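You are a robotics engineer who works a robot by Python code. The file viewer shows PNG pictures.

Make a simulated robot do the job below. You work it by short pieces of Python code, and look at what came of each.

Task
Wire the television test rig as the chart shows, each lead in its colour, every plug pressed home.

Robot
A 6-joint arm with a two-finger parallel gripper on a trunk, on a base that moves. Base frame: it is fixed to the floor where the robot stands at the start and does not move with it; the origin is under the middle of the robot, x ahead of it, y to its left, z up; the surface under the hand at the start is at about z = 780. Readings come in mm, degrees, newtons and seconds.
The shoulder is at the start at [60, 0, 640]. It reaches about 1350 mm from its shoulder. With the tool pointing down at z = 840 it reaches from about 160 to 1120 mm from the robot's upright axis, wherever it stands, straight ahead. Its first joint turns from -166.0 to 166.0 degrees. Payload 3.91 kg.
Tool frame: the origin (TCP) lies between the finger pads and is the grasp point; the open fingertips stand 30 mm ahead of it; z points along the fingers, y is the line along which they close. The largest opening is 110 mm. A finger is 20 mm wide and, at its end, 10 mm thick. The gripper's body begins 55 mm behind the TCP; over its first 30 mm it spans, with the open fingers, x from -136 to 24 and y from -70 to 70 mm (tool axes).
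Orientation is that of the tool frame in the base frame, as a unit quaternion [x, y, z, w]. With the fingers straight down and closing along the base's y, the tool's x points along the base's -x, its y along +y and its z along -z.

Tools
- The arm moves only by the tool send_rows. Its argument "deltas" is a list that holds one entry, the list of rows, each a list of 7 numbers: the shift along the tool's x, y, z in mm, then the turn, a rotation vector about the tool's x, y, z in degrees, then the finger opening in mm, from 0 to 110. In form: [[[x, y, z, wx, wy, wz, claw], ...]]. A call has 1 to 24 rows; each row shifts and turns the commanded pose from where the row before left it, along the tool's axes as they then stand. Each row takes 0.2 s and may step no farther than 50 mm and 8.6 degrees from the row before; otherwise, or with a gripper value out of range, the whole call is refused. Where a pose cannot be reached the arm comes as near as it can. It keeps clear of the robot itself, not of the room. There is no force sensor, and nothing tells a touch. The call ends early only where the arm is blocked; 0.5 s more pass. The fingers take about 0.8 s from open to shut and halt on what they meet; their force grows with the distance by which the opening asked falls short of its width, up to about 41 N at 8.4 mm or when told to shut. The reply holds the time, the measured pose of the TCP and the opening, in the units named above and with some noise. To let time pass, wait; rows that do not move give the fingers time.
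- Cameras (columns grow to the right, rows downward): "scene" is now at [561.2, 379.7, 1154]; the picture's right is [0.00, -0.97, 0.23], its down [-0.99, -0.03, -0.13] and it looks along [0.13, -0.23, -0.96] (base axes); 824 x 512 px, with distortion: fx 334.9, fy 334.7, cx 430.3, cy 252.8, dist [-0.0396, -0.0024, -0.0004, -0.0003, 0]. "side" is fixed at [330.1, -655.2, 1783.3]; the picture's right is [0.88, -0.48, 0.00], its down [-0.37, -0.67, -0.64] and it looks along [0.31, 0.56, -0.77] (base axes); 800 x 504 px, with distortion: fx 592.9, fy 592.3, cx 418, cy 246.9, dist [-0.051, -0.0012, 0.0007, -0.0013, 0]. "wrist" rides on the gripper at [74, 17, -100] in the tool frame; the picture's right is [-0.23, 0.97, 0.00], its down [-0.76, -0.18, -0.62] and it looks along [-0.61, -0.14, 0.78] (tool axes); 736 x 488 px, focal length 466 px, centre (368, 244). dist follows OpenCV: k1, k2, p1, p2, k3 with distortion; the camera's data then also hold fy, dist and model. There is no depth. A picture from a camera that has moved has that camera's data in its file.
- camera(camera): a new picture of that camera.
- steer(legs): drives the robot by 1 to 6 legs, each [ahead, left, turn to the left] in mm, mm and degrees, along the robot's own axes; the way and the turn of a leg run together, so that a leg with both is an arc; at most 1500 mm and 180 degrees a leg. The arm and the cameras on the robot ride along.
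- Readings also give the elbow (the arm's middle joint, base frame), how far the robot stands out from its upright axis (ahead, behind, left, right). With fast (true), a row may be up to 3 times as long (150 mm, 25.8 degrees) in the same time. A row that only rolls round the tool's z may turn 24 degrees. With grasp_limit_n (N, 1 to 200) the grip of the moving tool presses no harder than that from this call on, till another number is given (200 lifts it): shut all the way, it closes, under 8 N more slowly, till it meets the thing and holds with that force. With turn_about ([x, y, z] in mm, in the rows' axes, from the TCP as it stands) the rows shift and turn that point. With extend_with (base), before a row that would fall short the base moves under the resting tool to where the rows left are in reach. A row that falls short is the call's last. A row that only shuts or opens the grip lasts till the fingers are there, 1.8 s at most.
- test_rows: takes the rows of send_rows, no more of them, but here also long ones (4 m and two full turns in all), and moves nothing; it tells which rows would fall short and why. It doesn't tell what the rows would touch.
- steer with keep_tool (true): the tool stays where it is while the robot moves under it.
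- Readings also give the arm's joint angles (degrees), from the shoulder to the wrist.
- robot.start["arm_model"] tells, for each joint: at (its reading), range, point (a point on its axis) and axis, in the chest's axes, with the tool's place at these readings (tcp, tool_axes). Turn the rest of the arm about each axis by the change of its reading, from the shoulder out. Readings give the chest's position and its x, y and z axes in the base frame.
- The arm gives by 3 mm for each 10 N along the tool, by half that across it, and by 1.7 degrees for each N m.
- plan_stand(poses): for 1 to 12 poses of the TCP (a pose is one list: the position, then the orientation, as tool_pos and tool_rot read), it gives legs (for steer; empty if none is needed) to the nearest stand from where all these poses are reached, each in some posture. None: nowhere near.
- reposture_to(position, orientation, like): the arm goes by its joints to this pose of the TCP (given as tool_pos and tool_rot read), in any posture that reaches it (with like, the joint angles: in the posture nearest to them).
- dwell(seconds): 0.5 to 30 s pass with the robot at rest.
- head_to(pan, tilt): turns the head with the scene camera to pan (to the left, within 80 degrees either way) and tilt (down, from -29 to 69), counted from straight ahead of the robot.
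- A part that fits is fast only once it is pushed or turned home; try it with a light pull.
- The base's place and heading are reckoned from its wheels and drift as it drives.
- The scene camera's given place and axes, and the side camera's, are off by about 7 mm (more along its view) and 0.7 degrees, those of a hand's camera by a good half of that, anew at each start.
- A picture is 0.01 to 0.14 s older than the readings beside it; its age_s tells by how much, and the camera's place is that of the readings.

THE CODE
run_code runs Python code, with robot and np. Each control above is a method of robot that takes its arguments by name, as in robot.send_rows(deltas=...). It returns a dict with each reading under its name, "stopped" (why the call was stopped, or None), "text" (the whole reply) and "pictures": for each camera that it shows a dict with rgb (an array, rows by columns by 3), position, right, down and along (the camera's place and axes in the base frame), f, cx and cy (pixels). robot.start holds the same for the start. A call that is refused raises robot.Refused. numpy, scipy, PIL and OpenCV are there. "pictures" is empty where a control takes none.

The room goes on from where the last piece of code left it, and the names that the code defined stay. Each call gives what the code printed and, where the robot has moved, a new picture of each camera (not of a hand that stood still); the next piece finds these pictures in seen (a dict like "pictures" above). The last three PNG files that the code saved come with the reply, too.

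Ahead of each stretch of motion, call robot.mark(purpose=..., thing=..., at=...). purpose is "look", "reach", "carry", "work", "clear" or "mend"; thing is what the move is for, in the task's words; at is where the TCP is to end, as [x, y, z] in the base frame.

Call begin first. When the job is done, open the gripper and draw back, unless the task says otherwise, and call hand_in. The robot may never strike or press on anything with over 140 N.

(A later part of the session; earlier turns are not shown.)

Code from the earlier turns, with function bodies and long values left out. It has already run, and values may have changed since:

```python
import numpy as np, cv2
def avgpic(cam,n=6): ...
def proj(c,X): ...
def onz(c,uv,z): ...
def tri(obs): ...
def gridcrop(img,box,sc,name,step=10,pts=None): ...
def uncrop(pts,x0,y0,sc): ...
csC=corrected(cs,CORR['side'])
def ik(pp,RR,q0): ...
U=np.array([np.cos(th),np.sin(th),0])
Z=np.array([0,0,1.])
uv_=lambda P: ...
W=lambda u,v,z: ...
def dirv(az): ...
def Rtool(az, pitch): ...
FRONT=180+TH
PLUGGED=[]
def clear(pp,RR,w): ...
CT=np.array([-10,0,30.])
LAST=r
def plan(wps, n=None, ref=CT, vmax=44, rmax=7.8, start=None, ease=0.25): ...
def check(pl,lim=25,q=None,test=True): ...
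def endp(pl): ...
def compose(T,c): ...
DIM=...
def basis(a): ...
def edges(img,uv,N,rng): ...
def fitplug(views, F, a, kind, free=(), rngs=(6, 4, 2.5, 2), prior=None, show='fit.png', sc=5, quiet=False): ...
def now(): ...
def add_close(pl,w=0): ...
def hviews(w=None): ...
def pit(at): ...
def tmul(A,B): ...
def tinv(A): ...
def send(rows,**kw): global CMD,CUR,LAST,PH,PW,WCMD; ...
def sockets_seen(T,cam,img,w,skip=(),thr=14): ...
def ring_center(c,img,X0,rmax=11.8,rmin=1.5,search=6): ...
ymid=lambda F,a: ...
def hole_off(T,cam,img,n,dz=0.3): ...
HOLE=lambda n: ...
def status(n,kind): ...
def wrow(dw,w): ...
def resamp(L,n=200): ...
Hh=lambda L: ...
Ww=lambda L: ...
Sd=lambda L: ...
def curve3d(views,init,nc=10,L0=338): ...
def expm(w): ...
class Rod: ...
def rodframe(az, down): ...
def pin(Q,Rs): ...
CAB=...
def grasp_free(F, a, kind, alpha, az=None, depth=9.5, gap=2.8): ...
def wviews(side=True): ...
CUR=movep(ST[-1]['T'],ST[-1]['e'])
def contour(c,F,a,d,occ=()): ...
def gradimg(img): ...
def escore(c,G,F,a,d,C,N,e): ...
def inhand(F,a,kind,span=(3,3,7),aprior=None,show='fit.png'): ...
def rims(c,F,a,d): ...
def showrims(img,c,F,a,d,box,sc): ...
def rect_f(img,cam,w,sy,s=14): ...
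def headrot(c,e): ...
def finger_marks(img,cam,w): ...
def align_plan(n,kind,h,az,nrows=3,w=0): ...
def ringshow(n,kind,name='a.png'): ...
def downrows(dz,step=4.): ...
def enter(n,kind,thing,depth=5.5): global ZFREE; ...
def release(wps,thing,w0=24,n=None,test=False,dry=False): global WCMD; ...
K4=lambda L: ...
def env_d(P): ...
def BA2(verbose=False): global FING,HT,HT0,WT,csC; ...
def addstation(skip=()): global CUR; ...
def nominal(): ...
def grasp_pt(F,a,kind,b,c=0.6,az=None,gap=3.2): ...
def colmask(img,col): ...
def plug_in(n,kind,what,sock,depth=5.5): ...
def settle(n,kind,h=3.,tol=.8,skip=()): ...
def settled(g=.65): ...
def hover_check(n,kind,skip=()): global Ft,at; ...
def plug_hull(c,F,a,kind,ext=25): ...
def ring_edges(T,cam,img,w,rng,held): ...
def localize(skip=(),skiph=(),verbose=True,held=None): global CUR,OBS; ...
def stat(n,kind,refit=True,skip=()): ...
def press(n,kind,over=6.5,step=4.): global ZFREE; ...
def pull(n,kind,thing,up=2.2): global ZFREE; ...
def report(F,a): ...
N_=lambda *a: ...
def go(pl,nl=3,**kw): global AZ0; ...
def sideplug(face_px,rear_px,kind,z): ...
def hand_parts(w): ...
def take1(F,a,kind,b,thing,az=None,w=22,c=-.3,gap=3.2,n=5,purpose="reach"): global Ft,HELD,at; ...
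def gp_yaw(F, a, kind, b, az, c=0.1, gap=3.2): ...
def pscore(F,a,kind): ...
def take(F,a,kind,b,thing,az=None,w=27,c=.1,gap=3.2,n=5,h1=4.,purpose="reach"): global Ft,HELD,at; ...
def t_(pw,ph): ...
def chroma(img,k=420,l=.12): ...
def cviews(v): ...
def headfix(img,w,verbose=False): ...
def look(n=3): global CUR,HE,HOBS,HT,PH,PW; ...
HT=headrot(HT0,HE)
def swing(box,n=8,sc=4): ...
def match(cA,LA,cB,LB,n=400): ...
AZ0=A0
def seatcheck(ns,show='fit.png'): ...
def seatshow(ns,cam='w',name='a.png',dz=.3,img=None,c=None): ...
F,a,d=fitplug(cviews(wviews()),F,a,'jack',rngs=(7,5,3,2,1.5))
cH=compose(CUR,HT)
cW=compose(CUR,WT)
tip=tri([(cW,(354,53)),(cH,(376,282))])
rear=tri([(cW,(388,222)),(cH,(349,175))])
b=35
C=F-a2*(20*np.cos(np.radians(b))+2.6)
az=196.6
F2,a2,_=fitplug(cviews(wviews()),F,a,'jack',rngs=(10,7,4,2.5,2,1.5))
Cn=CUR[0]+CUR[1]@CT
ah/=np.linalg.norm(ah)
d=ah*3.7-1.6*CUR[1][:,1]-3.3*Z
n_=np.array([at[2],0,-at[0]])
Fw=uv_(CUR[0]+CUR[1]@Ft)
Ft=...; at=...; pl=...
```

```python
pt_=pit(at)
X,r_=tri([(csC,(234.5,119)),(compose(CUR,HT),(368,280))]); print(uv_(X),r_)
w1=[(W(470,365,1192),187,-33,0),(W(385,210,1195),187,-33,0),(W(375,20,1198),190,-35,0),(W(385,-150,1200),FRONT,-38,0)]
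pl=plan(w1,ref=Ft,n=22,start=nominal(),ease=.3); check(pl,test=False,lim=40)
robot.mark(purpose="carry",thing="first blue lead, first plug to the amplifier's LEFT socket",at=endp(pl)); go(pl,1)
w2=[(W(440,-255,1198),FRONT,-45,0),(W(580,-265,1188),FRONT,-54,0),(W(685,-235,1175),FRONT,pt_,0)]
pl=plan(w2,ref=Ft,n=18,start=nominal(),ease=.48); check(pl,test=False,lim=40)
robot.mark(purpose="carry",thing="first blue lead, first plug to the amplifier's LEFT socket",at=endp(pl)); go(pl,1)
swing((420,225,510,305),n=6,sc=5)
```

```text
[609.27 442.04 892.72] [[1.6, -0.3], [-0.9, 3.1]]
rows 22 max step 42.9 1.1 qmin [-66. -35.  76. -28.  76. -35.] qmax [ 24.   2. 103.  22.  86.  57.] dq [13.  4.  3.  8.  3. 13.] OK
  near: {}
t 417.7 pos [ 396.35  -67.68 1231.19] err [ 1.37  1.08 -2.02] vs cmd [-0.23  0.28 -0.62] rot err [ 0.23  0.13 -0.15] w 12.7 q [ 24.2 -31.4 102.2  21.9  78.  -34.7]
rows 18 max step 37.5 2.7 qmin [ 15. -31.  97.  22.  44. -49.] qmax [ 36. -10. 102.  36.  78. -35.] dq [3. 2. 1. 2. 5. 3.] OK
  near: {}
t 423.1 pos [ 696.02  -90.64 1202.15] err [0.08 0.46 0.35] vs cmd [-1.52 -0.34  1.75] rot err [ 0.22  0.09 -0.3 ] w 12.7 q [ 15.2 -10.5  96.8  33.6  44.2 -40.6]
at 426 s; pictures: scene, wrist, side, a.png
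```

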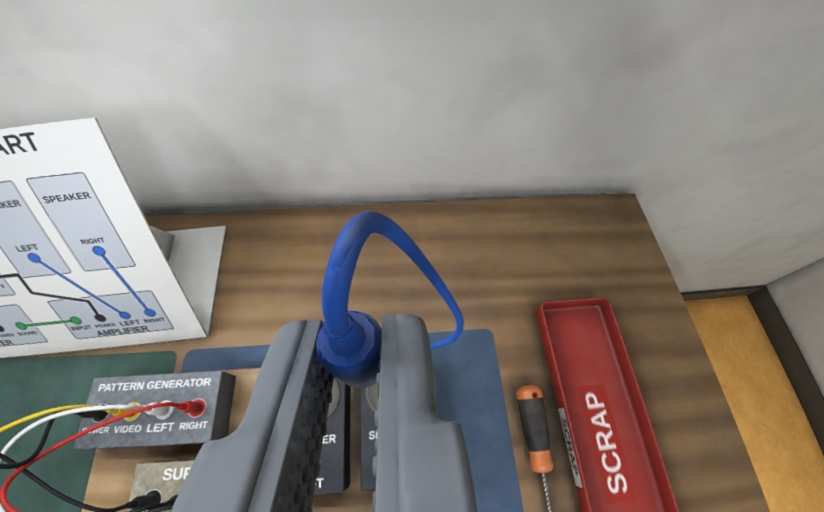

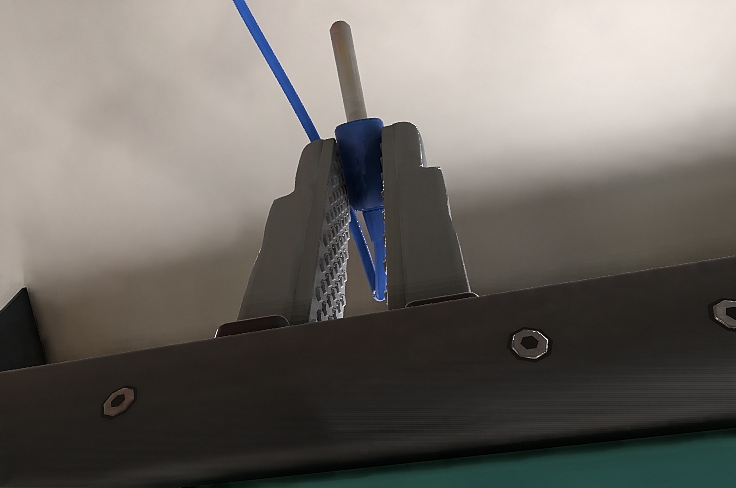

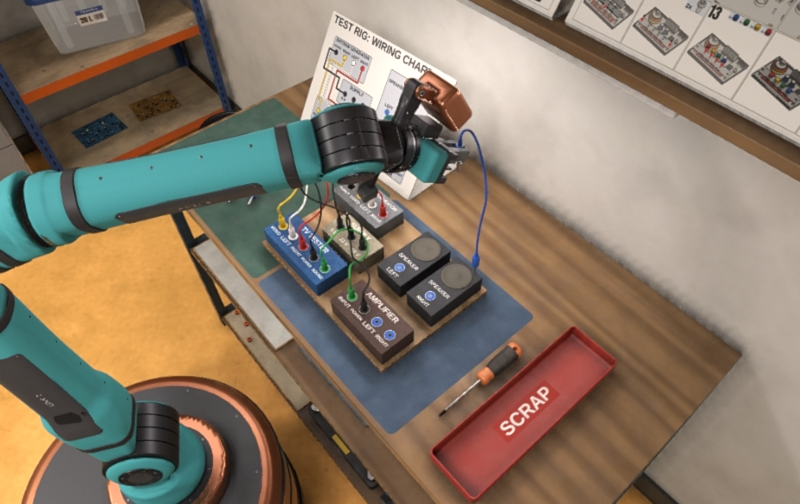

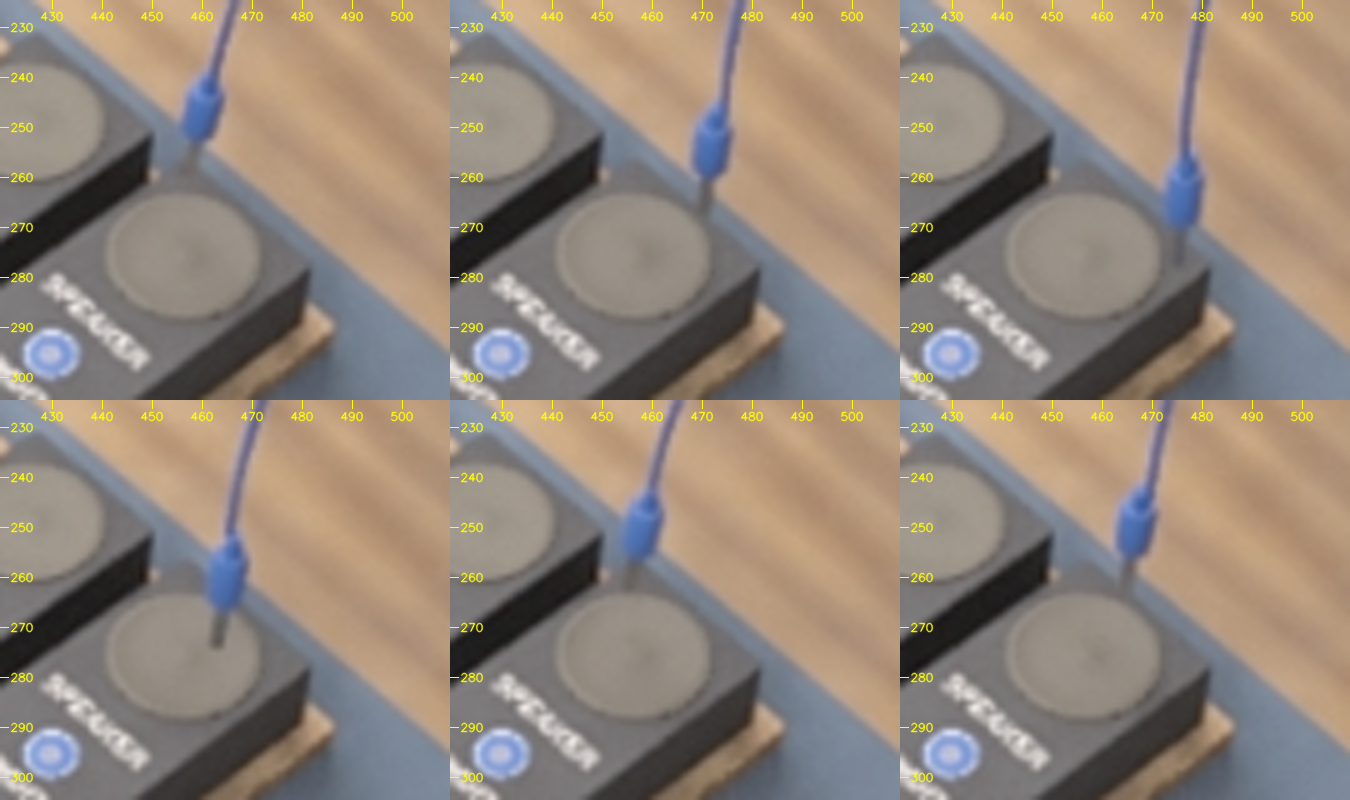

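```python
robot.dwell(seconds=4)
swing((420,225,510,305),n=4,sc=6)
for z in (885,900): print(uv_(onz(csC,[(466,260)],z)[0]))
print(proj(csC,[W(705,-243,900),W(705,-243,870)]))
```

```text
[ 725.96 -233.16  885.  ]
[ 716.93 -241.14  900.  ]
[[462.18 263.81]
 [461.31 273.35]]
at 432 s; pictures: scene, wrist, side, a.png
```

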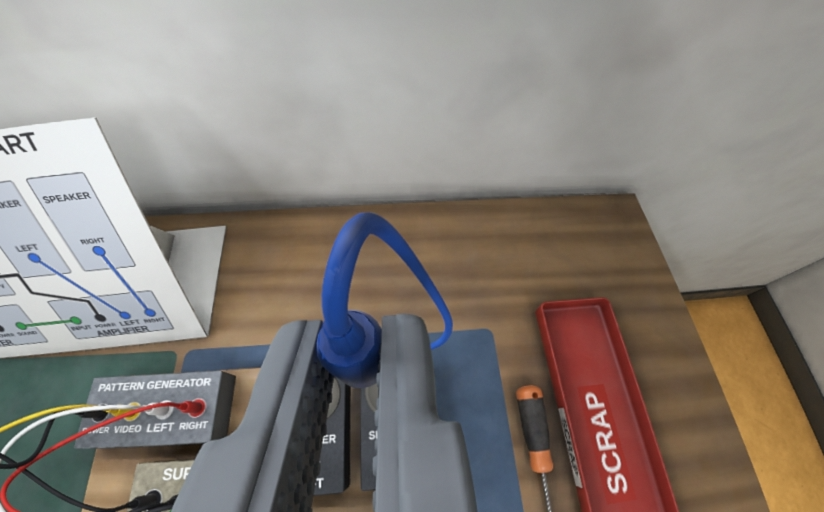

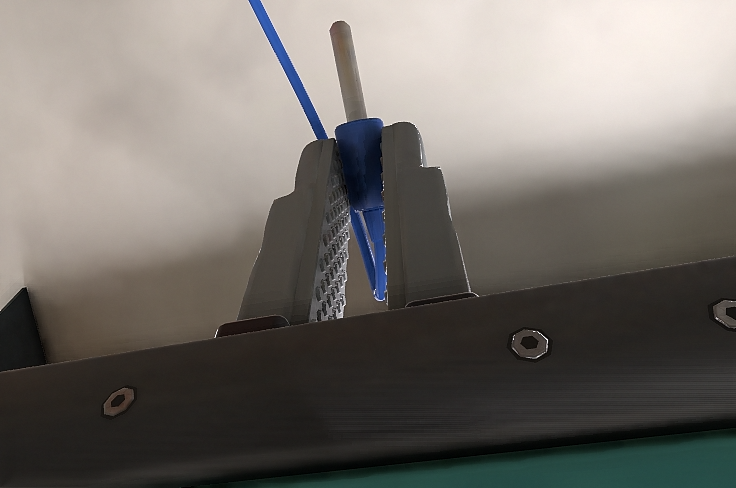

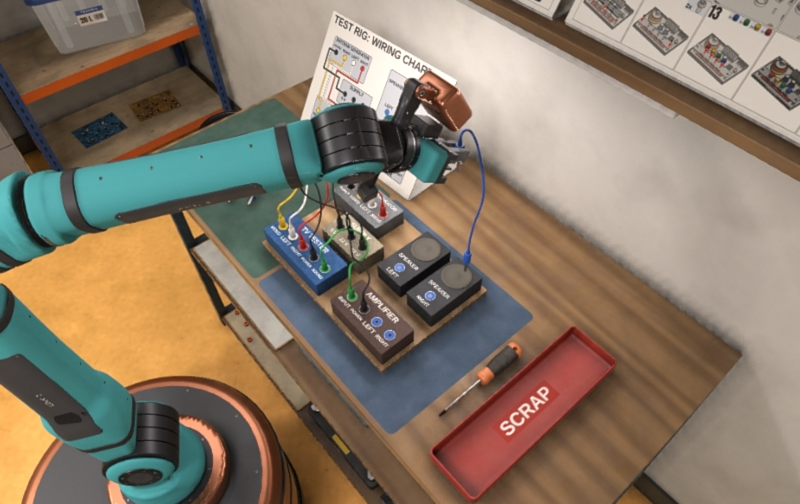

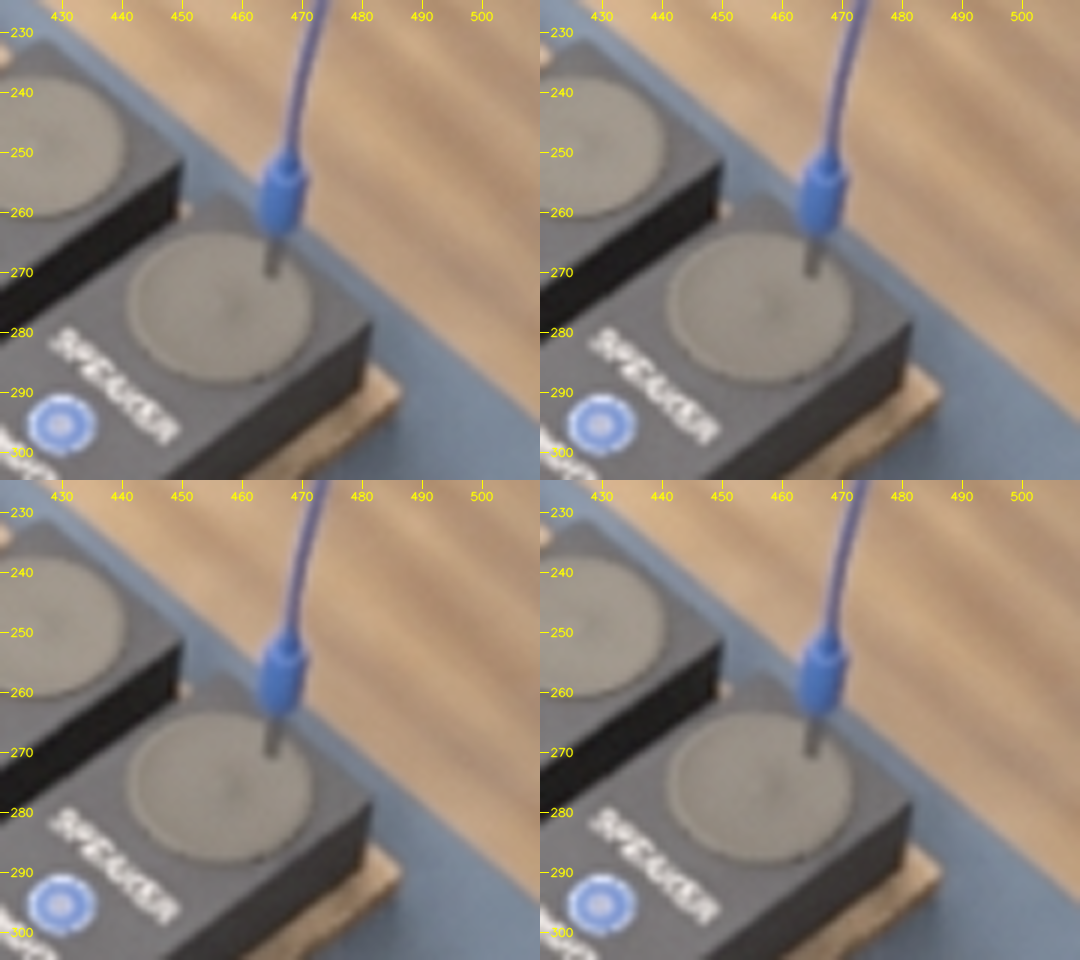

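```python
DIM['jack'].update(r=7.35)
Ft,at=inhand(Ft,at,'jack',span=(1.5,1.5,4)); pt_=pit(at)
hov=HOLE('amL')+Z*(DIM['jack']['lp']+6.5)
wps=[(W(679,-229,1143),FRONT,pt_,0),(W(680,-205,1112),FRONT,pt_,0),(W(684,-160,1072),FRONT,pt_,0),(W(676,-122,1020),FRONT,pt_,0),(W(640,-126,972),FRONT,pt_,0),(W(585,-168,934),FRONT,pt_,0),(W(537,-198,906),FRONT,pt_,0),(hov,FRONT,pt_,0)]
pl=plan(wps,ref=Ft,n=24,start=nominal(),ease=.36); check(pl,test=False,lim=22)
robot.mark(purpose="carry",thing="first blue lead, first plug to the amplifier's LEFT socket",at=endp(pl)); go(pl,4)
hover_check('amL','jack')
```

```text
grid [10.08  0.12 34.23] 58.2 1.54 refined [10.07 -0.07 34.44] 58.0 yaw 0.5
rows 24 max step 28.1 0.1 qmin [  2. -23.  97.  31.  22. -88.] qmax [ 23. -10. 139.  70.  44. -36.] dq [3. 1. 3. 6. 3. 8.] OK
  near: {('finger', 'plug_amP'): (np.float64(19.7), 23)}
t 437.3 pos [532.42 -90.55 899.94] err [0.53 1.65 1.58] vs cmd [-1.07  0.85  2.98] rot err [ 0.26  0.06 -0.07] w 12.7 q [ 22.9 -22.7 138.4  70.2  31.2 -87.3]
grid [ 9.86 -0.07 34.31] 58.0 1.55 refined [10.04 -0.02 34.36] 58.1 yaw 0.3
loc [-0.21  0.63 -0.86 -0.03 -0.04 -0.01] pts [92, 173] med px 0.21 inl 0.91 bias [-0.17 -0.09] ['amI', 'amL', 'amR', 'pgR', 's19', 'spL', 'spR']
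tip-hole uvz [0.68 2.56 7.29] face [ 0.74  2.28 36.89] lean deg [-0.12  0.53]
at 438 s; pictures: scene, wrist, side, fit.png, a.png
```

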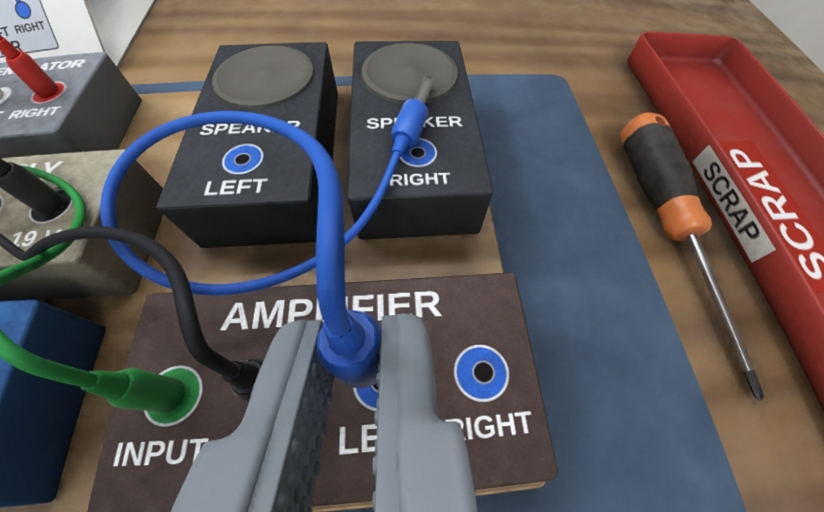

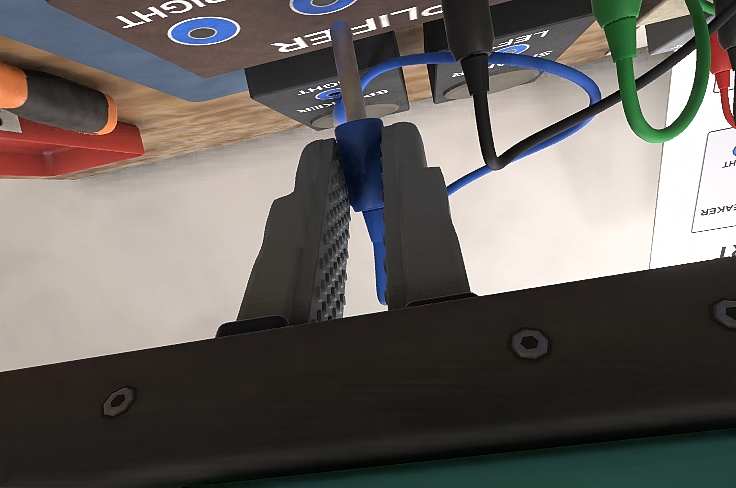

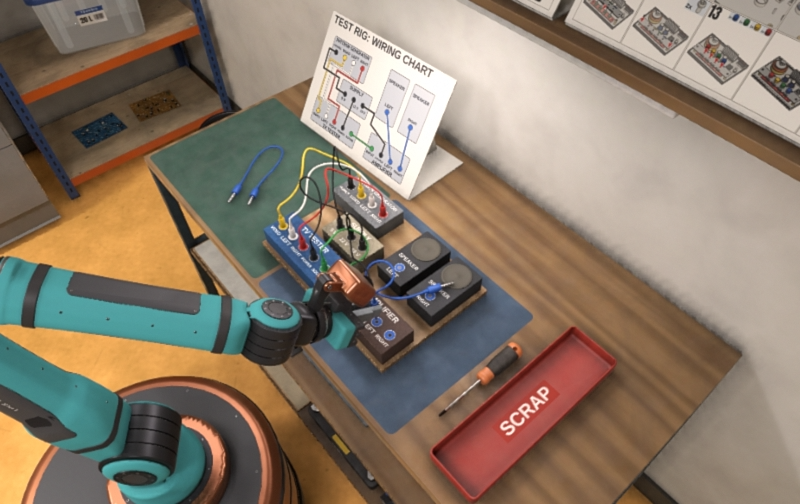

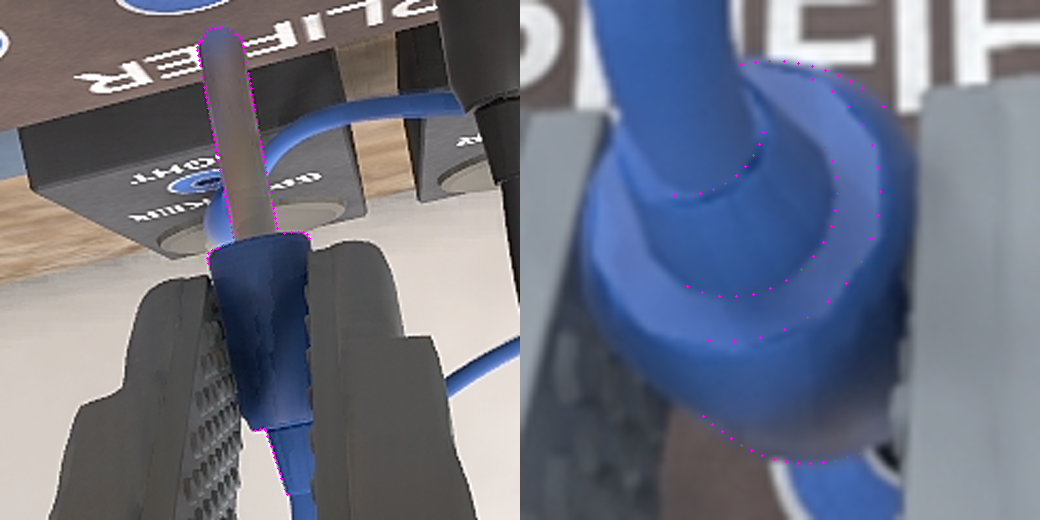

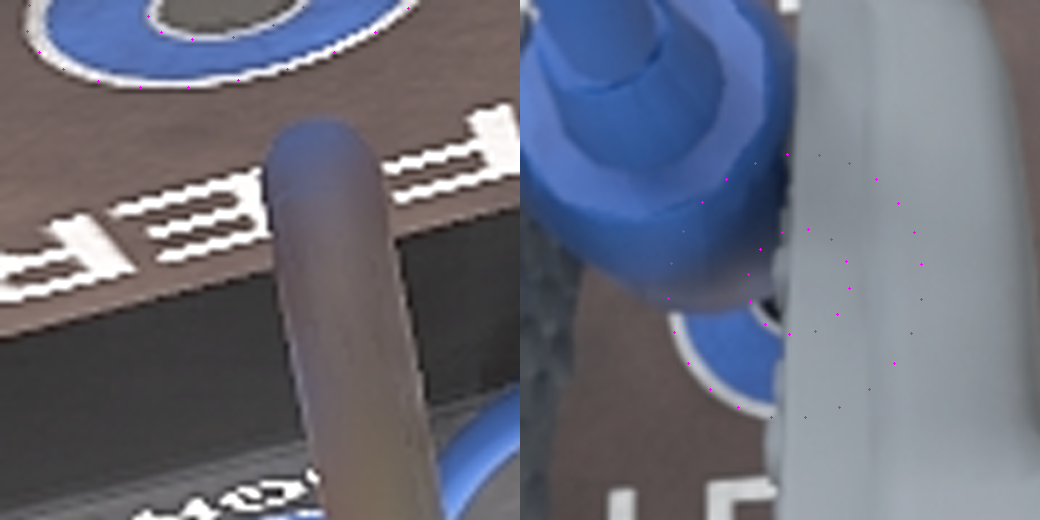

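```python
ok=plug_in('amL','jack','blue',"the amplifier's LEFT socket",depth=8)
PS=avgpic('side',8); gridcrop((255*(PS['rgb']/255.)**.7).astype(np.uint8),(340,220,500,345),7,'b.png')
```

```text
tip-hole uvz [0.68 2.56 7.29] face [ 0.74  2.28 36.89] lean deg [-0.12  0.53]
tip-hole uvz [-0.18  2.3   2.87] face [-0.24  1.93 32.46] lean deg [0.1  0.72]
tip-hole uvz [ 0.3  -0.16  1.83] face [ 0.3  -0.51 31.42] lean deg [-0.    0.67]
tip-hole uvz [ 0.3  -0.16  1.83] face [ 0.3  -0.51 31.42] lean deg [-0.    0.67]
  grip shift [ 0. -0.  0.] turn -0.1
tip-hole uvz [-0.21  0.45 -7.13] face [-0.16  0.19 22.47] lean deg [-0.1  0.5]
  give 0.9
  grip shift [ 0.   0.1 -0.1] turn -0.4
tip-hole uvz [  0.07   0.26 -29.48] face [-0.2  -0.01  0.11] lean deg [0.52 0.52]
  give 6.6
  grip shift [-0.1 -0.  -0.1] turn 0.0
tip-hole uvz [ -0.24   0.35 -29.41] face [0.13 0.04 0.19] lean deg [-0.72  0.62]
  give -2.0
HOME
at 443 s; pictures: scene, wrist, side, a.png, b.png
```

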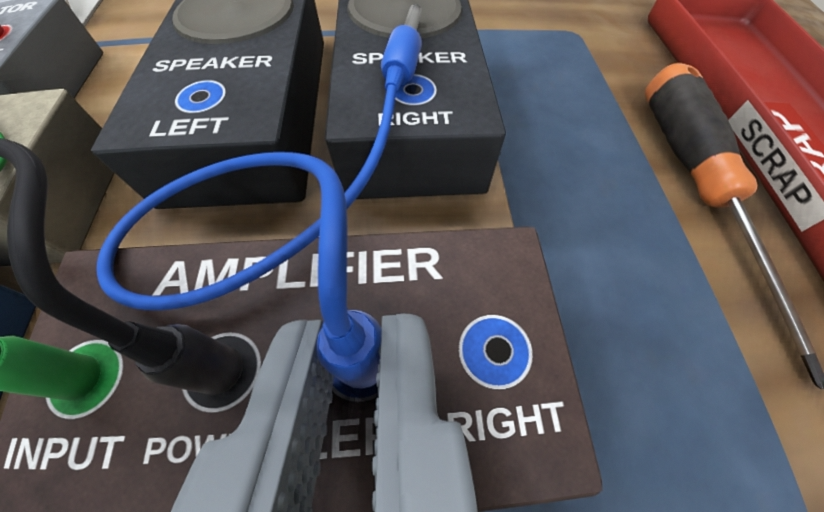

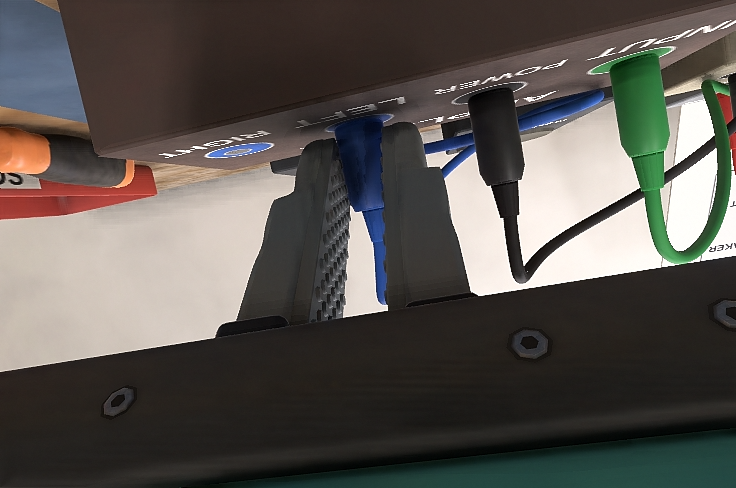

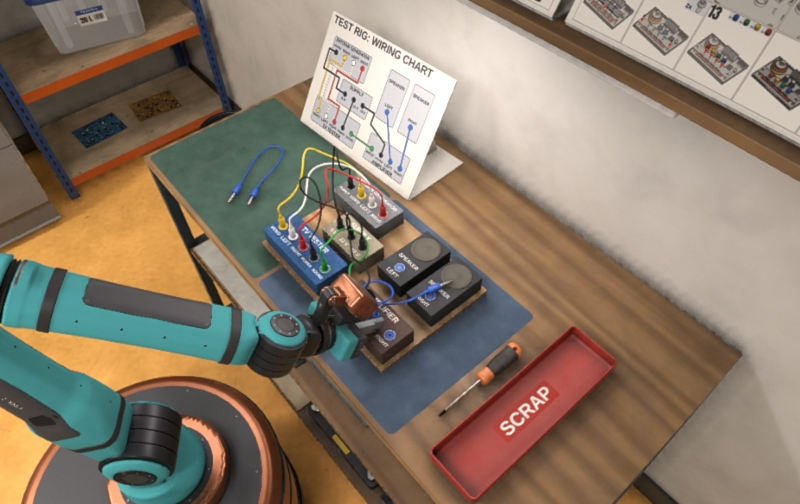

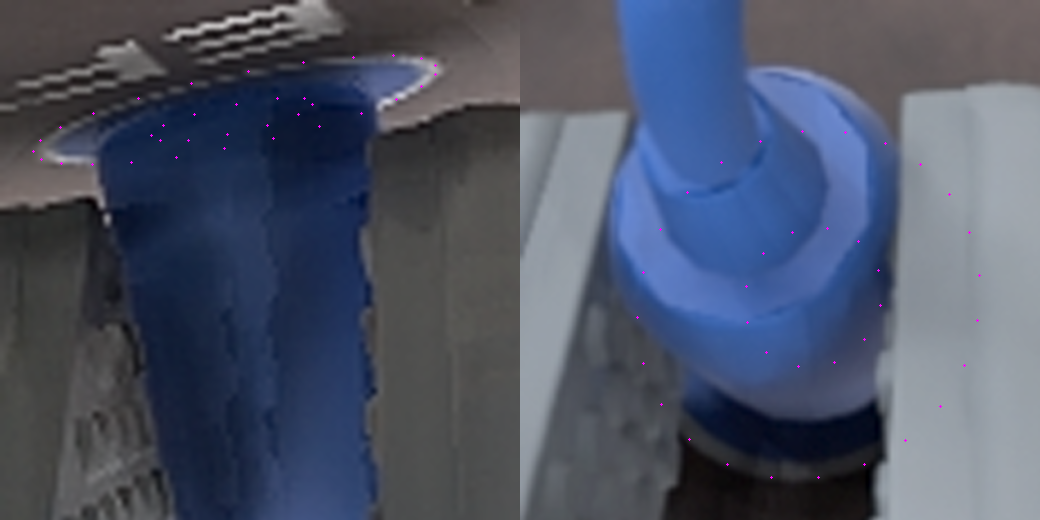

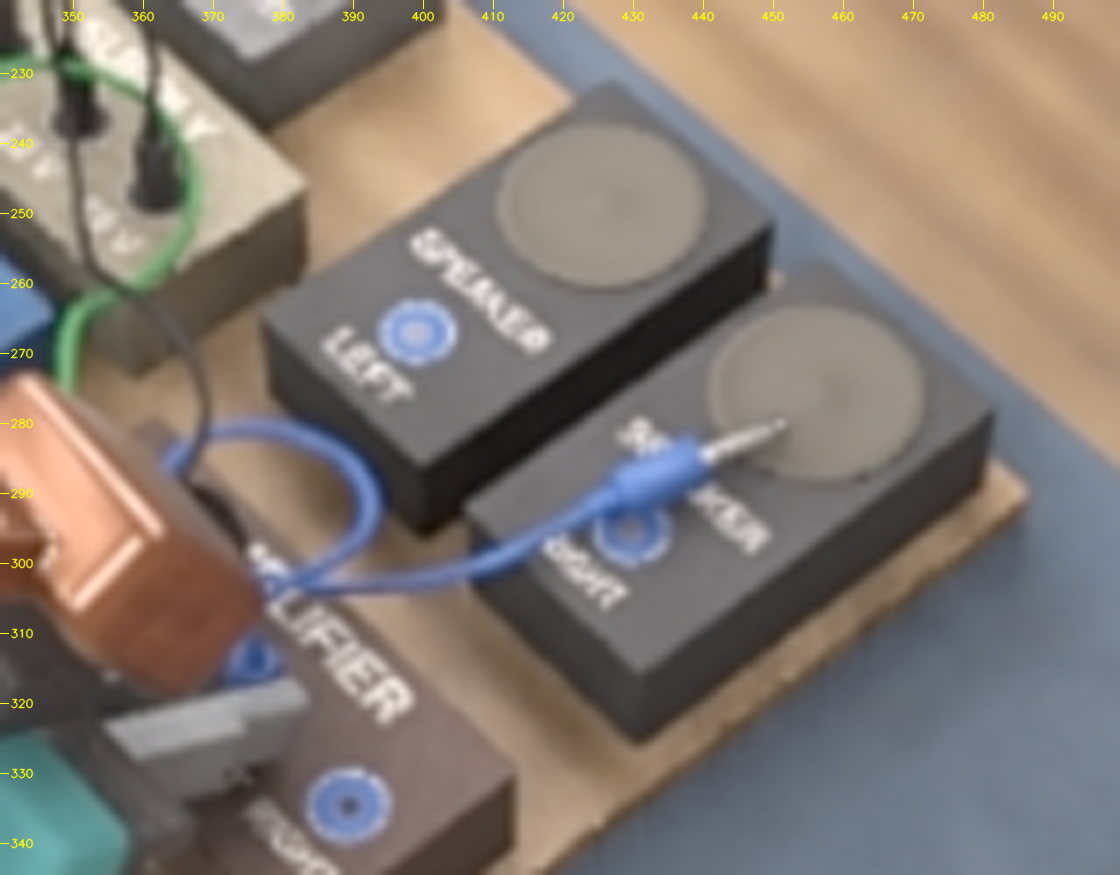

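```python
PLUGGED.append('amL'); HELD=None
cH=compose(CUR,HT); cW=compose(CUR,WT)
tip=tri([(csC,(451.5,280.3)),(cH,(415,8))]); rear=tri([(csC,(423,292.3)),(cH,(392,86))]); print(uv_(tip[0]),tip[1],uv_(rear[0]),rear[1])
a=(tip[0]-rear[0]); a/=np.linalg.norm(a); F=tip[0]-a*29.6
F,a,_=fitplug([(csC,PS['rgb'],[]),wviews()[1]],F,a,'jack',rngs=(3,2,1.5)); report(F,a)
Ls=uncrop([(255,650),(262,600),(320,565),(365,525),(368,480),(320,440),(250,428),(190,445),(168,470)],340,220,7); Ls2=uncrop([(300,585),(400,582),(480,563),(550,530),(590,503)],340,220,7)
Lh=np.array([(337,325),(331,250),(333,195),(318,168),(280,159),(220,168),(160,198),(118,235),(104,270),(118,295),(155,303),(210,292),(270,262),(330,220),(365,175),(383,130),(392,90)],float)
init=[W(525,-200,872),W(530,-198,898),W(565,-195,892),W(585,-165,872),W(578,-130,850),W(555,-125,839),W(555,-155,838),W(580,-190,836),W(610,-208,839),F-a*36]
X,e=curve3d([(csC,Ls),(csC,Ls2),(cH,Lh)],init,nc=14,L0=320); print(e); print(np.round([uv_(p) for p in X[::7]]), np.linalg.norm(np.diff(X,axis=0),axis=1).sum())
CAB['blue1']=X[:90]
CAB['black3']=resamp([W(525,-161,872),W(527,-160,895),W(550,-140,893),W(573,-100,872),W(585,-50,851),W(603,-12,880),W(610,-8,915),W(616,-28,910),W(617,-38,872)],80)
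A0=AZ0; AZ0=340
for b in (35,30,26,22):
  for azz in (335,345,355,365):
    C,az,_,_=grasp_pt(F,a,'jack',b,az=azz,c=0); Rm=Rtool(az,b); o=clear(C-Rm@CT,Rm,26); q,_=ik(C-Rm@CT,Rm,N_(-3,7,108,-20,55,-140)); print(b,azz,q.round(),{k:round(float(v),1) for k,v in o.items() if v<9 and k[0]!='finger'})
AZ0=A0
for al in (58,61,64,68):
  for azz in (255,265,275,282,290):
    Rm=Rtool(azz,-al); pt=N_(np.sin(np.radians(al)),0,np.cos(np.radians(al))); nt=N_(pt[2],0,-pt[0]); Fq=CT+pt*(20*pt[0]+2.5)+nt*7; pp=HOLE('spL')-Rm@Fq; o=clear(pp,Rm,13); q,_=ik(pp,Rm,N_(10,6,112,47,92,-128)); print(al,azz,q.round(),{k:round(float(v),1) for k,v in o.items() if v<12 and k[0]!='finger'})
```

```text
[ 694.17 -228.13  843.01] [[-0.1, -0.3], [1.0, 1.0]] [ 631.52 -214.03  843.9 ] [[0.0, 0.1], [-0.4, -0.3]]
fit F [695.93 -76.92 843.49] axis [ 1.    0.   -0.03] n [33, 103] med res px 0.19 {}
plug uvz [ 664.29 -221.26  843.49] heading 0.0 up -1.7
1.1092428454845396
[[ 527. -201.  872.]
 [ 532. -203.  896.]
 [ 553. -196.  888.]
 [ 538. -210.  877.]
 [ 564. -195.  872.]
 [ 583. -181.  858.]
 [ 594. -163.  843.]
 [ 592. -138.  836.]
 [ 569. -122.  839.]
 [ 545. -135.  844.]
 [ 548. -157.  838.]
 [ 565. -178.  830.]
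 [ 577. -198.  840.]
 [ 599. -209.  844.]
 [ 626. -213.  843.]] 392.6134159375066
35 335 [   2.   -5.  122.  -24.   33. -141.] {('head', 'plug_amI'): -1.8, ('head', 'plug_amP'): -3.0, ('head', 'cab_green'): -1.3, ('head', 'cab_black3'): -0.9, ('head', 'cab_blue1'): 4.9}
35 345 [   5.   -6.  122.  -12.   30. -161.] {('head', 'plug_amI'): -2.6, ('head', 'plug_amP'): -5.4, ('head', 'plug_amL'): 4.7, ('head', 'cab_green'): -0.1, ('head', 'cab_black3'): 2.0, ('head', 'cab_blue1'): 0.7}
35 355 [   7.   -6.  122.    3.   29. -185.] {('head', 'plug_amI'): 5.4, ('head', 'plug_amP'): -3.7, ('head', 'plug_amL'): -4.1, ('head', 'cab_black3'): -0.4, ('head', 'cab_blue1'): -1.2}
35 365 [  10.   -6.  122.   17.   31. -207.] {('head', 'plug_amP'): -5.3, ('head', 'plug_amL'): -5.5, ('head', 'cab_black3'): -0.9, ('head', 'cab_blue1'): -1.9}
30 335 [   3.   -4.  119.  -18.   38. -147.] {('head', 'plug_amI'): 6.9, ('head', 'plug_amP'): -1.8, ('head', 'cab_green'): -1.7, ('head', 'cab_black3'): -0.2, ('head', 'cab_blue1'): 6.4}
30 345 [   5.   -5.  120.   -8.   36. -165.] {('head', 'plug_amI'): 7.5, ('head', 'plug_amP'): -1.7, ('head', 'plug_amL'): 4.7, ('head', 'cab_green'): -0.6, ('head', 'cab_black3'): -0.5, ('head', 'cab_blue1'): -0.2}
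30 355 [   7.   -5.  120.    2.   35. -184.] {('head', 'plug_amP'): -1.2, ('head', 'plug_amL'): -3.7, ('head', 'cab_black3'): -2.1, ('head', 'cab_blue1'): -0.1}
30 365 [  10.   -5.  120.   12.   36. -202.] {('head', 'plug_amP'): -0.9, ('head', 'plug_amL'): -3.8, ('head', 'cab_black3'): -1.7, ('head', 'cab_blue1'): -0.4}
26 335 [   4.   -3.  117.  -14.   42. -150.] {('head', 'plug_amP'): 4.2, ('head', 'cab_green'): 5.6, ('head', 'cab_black3'): -0.1, ('head', 'cab_blue1'): 7.5}
26 345 [   5.   -4.  118.   -6.   40. -167.] {('head', 'plug_amP'): 5.8, ('head', 'plug_amL'): 6.0, ('head', 'cab_green'): 3.9, ('head', 'cab_black3'): 1.6, ('head', 'cab_blue1'): 1.8}
26 355 [   7.   -4.  118.    2.   40. -183.] {('head', 'plug_amP'): 5.9, ('head', 'plug_amL'): -0.6, ('head', 'cab_black3'): -0.9, ('head', 'cab_blue1'): -0.1}
26 365 [   9.   -4.  118.    9.   41. -200.] {('head', 'plug_amP'): 4.3, ('head', 'plug_amL'): 0.9, ('head', 'cab_black3'): 1.2, ('head', 'cab_blue1'): 0.6}
22 335 [   4.   -2.  116.  -11.   46. -153.] {('head', 'cab_black3'): -0.6, ('head', 'cab_blue1'): 8.8}
22 345 [   6.   -2.  116.   -5.   45. -168.] {('head', 'plug_amL'): 8.2, ('head', 'cab_black3'): -0.9, ('head', 'cab_blue1'): -0.3}
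22 355 [   7.   -3.  116.    1.   45. -183.] {('head', 'plug_amL'): 5.2, ('head', 'cab_black3'): 0.2, ('head', 'cab_blue1'): -1.3}
22 365 [   9.   -2.  116.    7.   45. -198.] {('head', 'plug_amL'): 7.7, ('head', 'cab_black3'): 1.8, ('head', 'cab_blue1'): -0.4}
58 255 [  19.    4.  119.   61.   76. -120.] {('body', 'cab_blue1'): 0.2, ('wcam', 'am'): 1.6}
58 265 [  18.    7.  115.   56.   83. -124.] {('body', 'cab_blue1'): 0.2, ('wcam', 'am'): 6.6}
58 275 [  17.   10.  111.   52.   90. -128.] {('body', 'cab_blue1'): 11.4}
58 282 [  16.   12.  109.   49.   94. -131.] {}
58 290 [  15.   14.  106.   45.   99. -134.] {}
61 255 [  19.    4.  119.   63.   77. -122.] {('body', 'plug_amL'): 8.9, ('body', 'cab_blue1'): -1.3, ('wcam', 'am'): -4.7}
61 265 [  19.    8.  116.   59.   85. -125.] {('body', 'cab_blue1'): 1.4, ('wcam', 'am'): -0.6}
61 275 [  18.   11.  112.   54.   91. -129.] {('body', 'cab_blue1'): 10.0}
61 282 [  17.   12.  109.   50.   96. -131.] {}
61 290 [  15.   15.  106.   47.  101. -135.] {}
64 255 [  20.    5.  120.   66.   79. -124.] {('body', 'plug_amL'): 4.7, ('body', 'cab_blue1'): -1.3, ('wcam', 'am'): -9.5}
64 265 [  19.    8.  116.   61.   86. -127.] {('body', 'cab_blue1'): 0.2, ('wcam', 'am'): -0.9}
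64 275 [  18.   11.  112.   56.   93. -130.] {('body', 'cab_blue1'): 9.7}
64 282 [  17.   13.  109.   52.   98. -132.] {}
64 290 [  16.   15.  107.   48.  102. -135.] {}
68 255 [  20.    6.  121.   69.   81. -126.] {('body', 'plug_amL'): 4.0, ('body', 'cab_blue1'): -0.8, ('wcam', 'am'): -18.0}
68 265 [  20.    9.  117.   64.   88. -128.] {('body', 'cab_blue1'): 1.5, ('wcam', 'am'): -0.2}
68 275 [  19.   12.  113.   59.   95. -131.] {('body', 'cab_blue1'): 8.6, ('wcam', 'sr'): 10.7}
68 282 [  18.   14.  110.   55.  100. -133.] {('body', 'cab_blue1'): 12.0}
68 290 [  16.   16.  107.   51.  105. -136.] {}
at 443 s; pictures: fit.png
```

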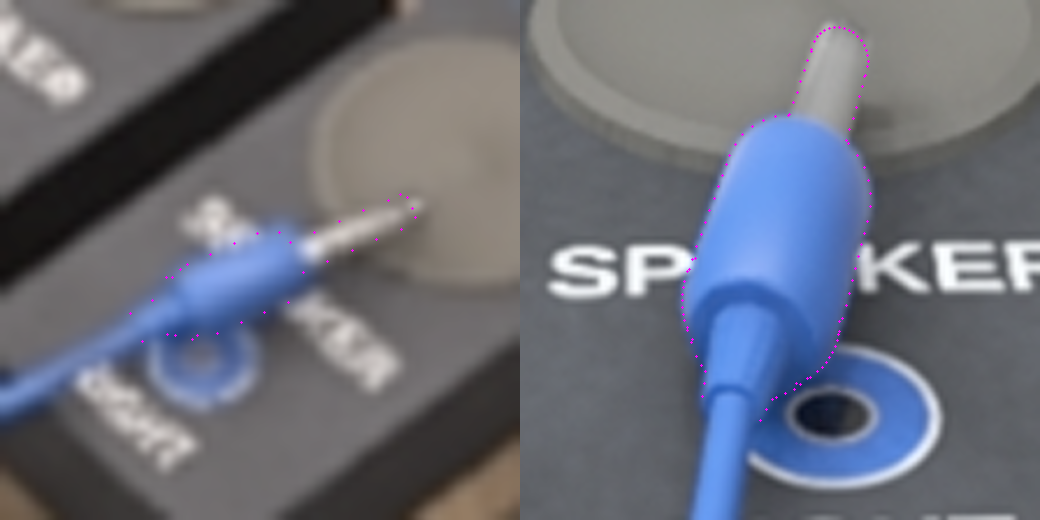

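```python
CAB['blue1']=resamp([W(525,-200,872),W(532,-200,896),W(560,-196,885),W(583,-181,860),W(593,-150,840),W(569,-122,839),W(545,-135,842),W(556,-168,838),W(580,-198,840),W(605,-210,843)],80)
A0=AZ0; AZ0=340; C,az,_,_=grasp_pt(F,a,'jack',25,az=342,c=0,gap=2.2); AZ0=A0; print(uv_(C),az)
P0=CUR[0]+CUR[1]@CT
wps=[(P0-42*U+27*Z,FRONT,-55,25),(W(485,-245,930),208,-38,30),(W(580,-275,955),270,-8,32),(W(640,-230,920),328,18,32),(C+Z*42,az,25,32)]
pl=release(wps,"",n=30,dry=True,w0=23)
```

```text
[ 644.68 -216.33  836.49] 342
rows 31 max step 24.3 7.9 qmin [   5.  -26.   98.   -9.   30. -163.] qmax [ 32.   1. 141.  77.  83. -75.] dq [2. 3. 4. 9. 7. 6.] OK
  near: {('finger', 'am'): (np.float64(2.4), 0), ('finger', 'plug_amL'): (np.float64(3.0), 2), ('finger', 'plug_amP'): (np.float64(6.8), 0), ('finger', 'cab_blue1'): (np.float64(11.8), 0), ('head', 'cab_blue1'): (np.float64(14.1), 30), ('finger', 'cab_black3'): (np.float64(17.4), 0)}
at 443 s; pictures: none, as the robot has not moved
```

```python
pl=release(wps[:2],"",n=9,dry=True,w0=23)
robot.mark(purpose="clear",thing="first blue lead, plug in the amplifier's LEFT socket",at=endp(pl)); go(pl,1)
pl=plan(wps[2:],n=24,start=nominal(),ease=.2); check(pl,test=False)
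assert np.linalg.norm(np.array(pl['rows'])[:,3:6],axis=1).max()<8.58
robot.mark(purpose="reach",thing="first blue lead's second plug",at=endp(pl)); go(pl); localize()
F,a,_=fitplug(wviews(),F,a,'jack',rngs=(9,6,4,2.5,2)); report(F,a)
```

```text
rows 10 max step 25.8 4.8 qmin [ 23. -26. 125.  38.  30. -95.] qmax [ 32. -19. 141.  77.  59. -75.] dq [2. 2. 4. 9. 6. 7.] OK
  near: {('finger', 'am'): (np.float64(2.4), 0), ('finger', 'plug_amL'): (np.float64(3.2), 0), ('finger', 'plug_amP'): (np.float64(6.8), 0), ('finger', 'cab_blue1'): (np.float64(11.8), 0), ('finger', 'cab_black3'): (np.float64(17.4), 0)}
t 446.1 pos [ 500.75 -151.11  949.36] err [-1.6  -0.98  1.88] vs cmd [-2.11  1.44  1.76] rot err [ 0.15 -0.57 -0.08] w 30.5 q [ 32.9 -19.2 125.   39.2  59.5 -77. ]
rows 24 max step 15.8 7.6 qmin [   5.  -19.   98.   -9.   46. -163.] qmax [ 33.   1. 124.  39.  83. -77.] dq [2. 3. 3. 4. 5. 5.] OK
  near: {('head', 'cab_blue1'): (np.float64(14.1), 23)}
t 451.4 pos [672.02 -73.2  908.73] err [-0.27  1.9  -1.18] vs cmd [-1.87  1.1   0.22] rot err [ 0.03 -0.01  0.02] w 31.2 q [   5.1   -4.7  114.1   -7.5   46.2 -163. ]
loc [ 0.23 -1.07  0.22 -0.12  0.07 -0.11] pts [13, 44] med px 0.26 inl 0.86 bias [ 0.11 -0.54] ['spL', 'spR']
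fit F [699.38 -77.87 840.46] axis [ 1.   -0.02 -0.02] n [154, 172] med res px 0.38 {}
plug uvz [ 667.47 -222.91  840.46] heading 358.9 up -1.0
at 451 s; pictures: scene, wrist, side, fit.png
```

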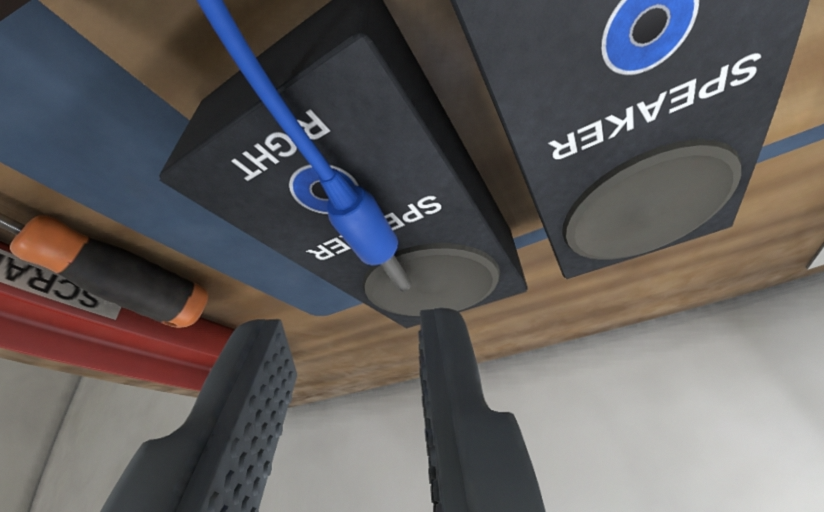

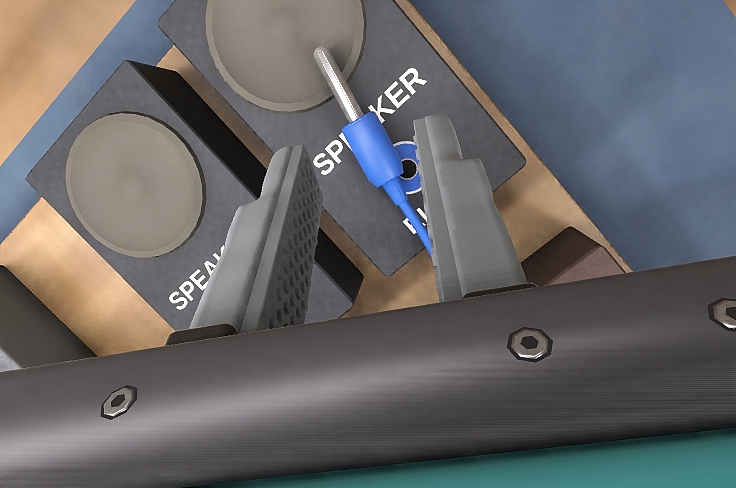

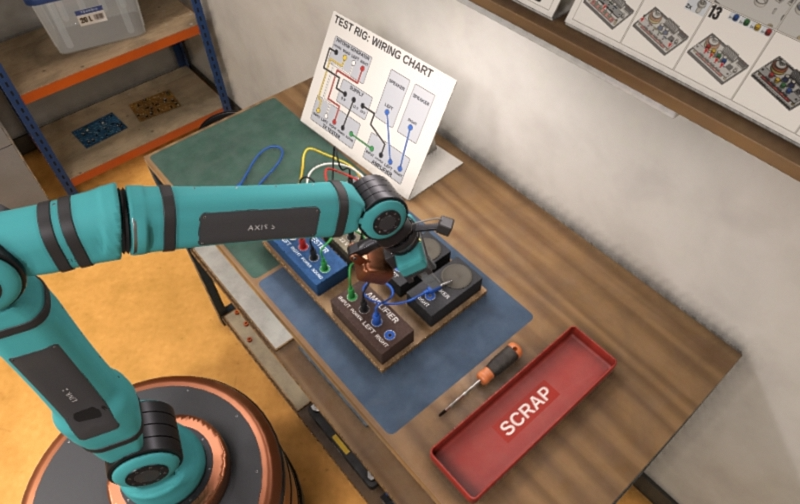

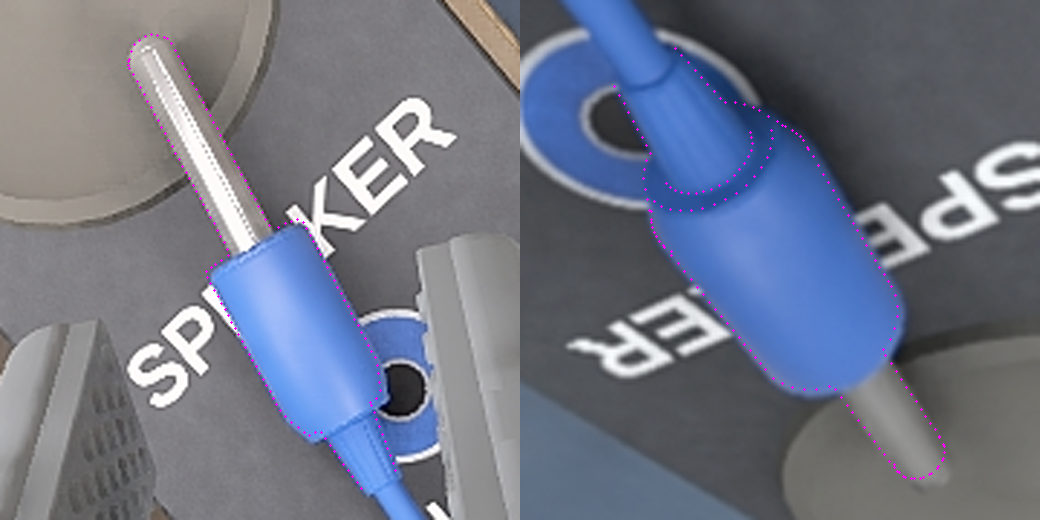

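```python
F,a,d=fitplug(cviews(wviews()),F+Z*2,N_(a[0],a[1],0),'jack',rngs=(4,3,2,1.5),free=('r',),show=None); report(F,a)
b=25; az=343; ah=N_(a[0],a[1],0); ah/=np.linalg.norm(ah); m=20*np.cos(np.radians(b))+2.0
C=F-ah*14-dirv(az)*(m-14+1.0); C[2]=835.4; s0=pscore(F,a,'jack')
pl=plan([(C+Z*3,az,b,31)],n=5,start=settled(.3)); check(pl,test=False,lim=12)
robot.mark(purpose="reach",thing="first blue lead's second plug",at=endp(pl)); go(pl,3); localize()
F2,a2,_=fitplug(cviews(wviews()),F,a,'jack',rngs=(10,7,4,2.5,2,1.5)); report(F2,a2); print(s0,pscore(F2,a2,'jack'))
Cn=CUR[0]+CUR[1]@CT; M=F2-a2*14; print('corner',uv_(Cn),'behind face once aligned',(M-Cn)@dirv(az)+14,'below axis',(F2-a2*19-Cn)[2],'lateral',(M-Cn)@CUR[1][:,1])
```

```text
fit F [699.14 -77.83 841.03] axis [ 1.   -0.03 -0.01] n [155, 173] med res px 0.25 {'r': np.float64(7.64)}
plug uvz [ 667.23 -222.82  841.03] heading 358.4 up -0.6
rows 5 max step 10.4 0.3 qmin [   5.   -4.  114.   -8.   42. -164.] qmax [   5.   -3.  117.   -7.   46. -163.] dq [0. 0. 1. 0. 1. 0.] OK
  near: {('head', 'cab_black3'): (np.float64(-0.8), 3), ('head', 'cab_blue1'): (np.float64(-0.3), 4), ('finger', 'sr'): (np.float64(2.4), 4), ('head', 'plug_amP'): (np.float64(9.4), 4), ('head', 'cab_green'): (np.float64(9.9), 4), ('head', 'plug_amL'): (np.float64(11.2), 4)}
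t 453.0 pos [674.78 -71.6  871.16] err [-0.09  2.69  1.34] vs cmd [-1.69  2.09  2.13] rot err [ 0.12  0.09 -0.19] w 31.2 q [   5.    -3.4  116.8   -7.5   42.3 -163.3]
loc [ 0.38 -0.77  0.31 -0.17  1.21  0.13] pts [9, 45] med px 0.12 inl 0.91 bias [ 0.52 -0.84] ['spL', 'spR']
fit F [699.22 -77.78 841.56] axis [ 1.   -0.03 -0.  ] n [193, 208] med res px 0.28 {}
plug uvz [ 667.33 -222.8   841.56] heading 358.5 up -0.1
1.5454709921924636 1.452611333368842
corner [ 647.39 -214.1   839.98] behind face once aligned 22.154290969132223 below axis 1.6280011753201507 lateral 1.646496801846217
at 453 s; pictures: scene, wrist, side, fit.png
```

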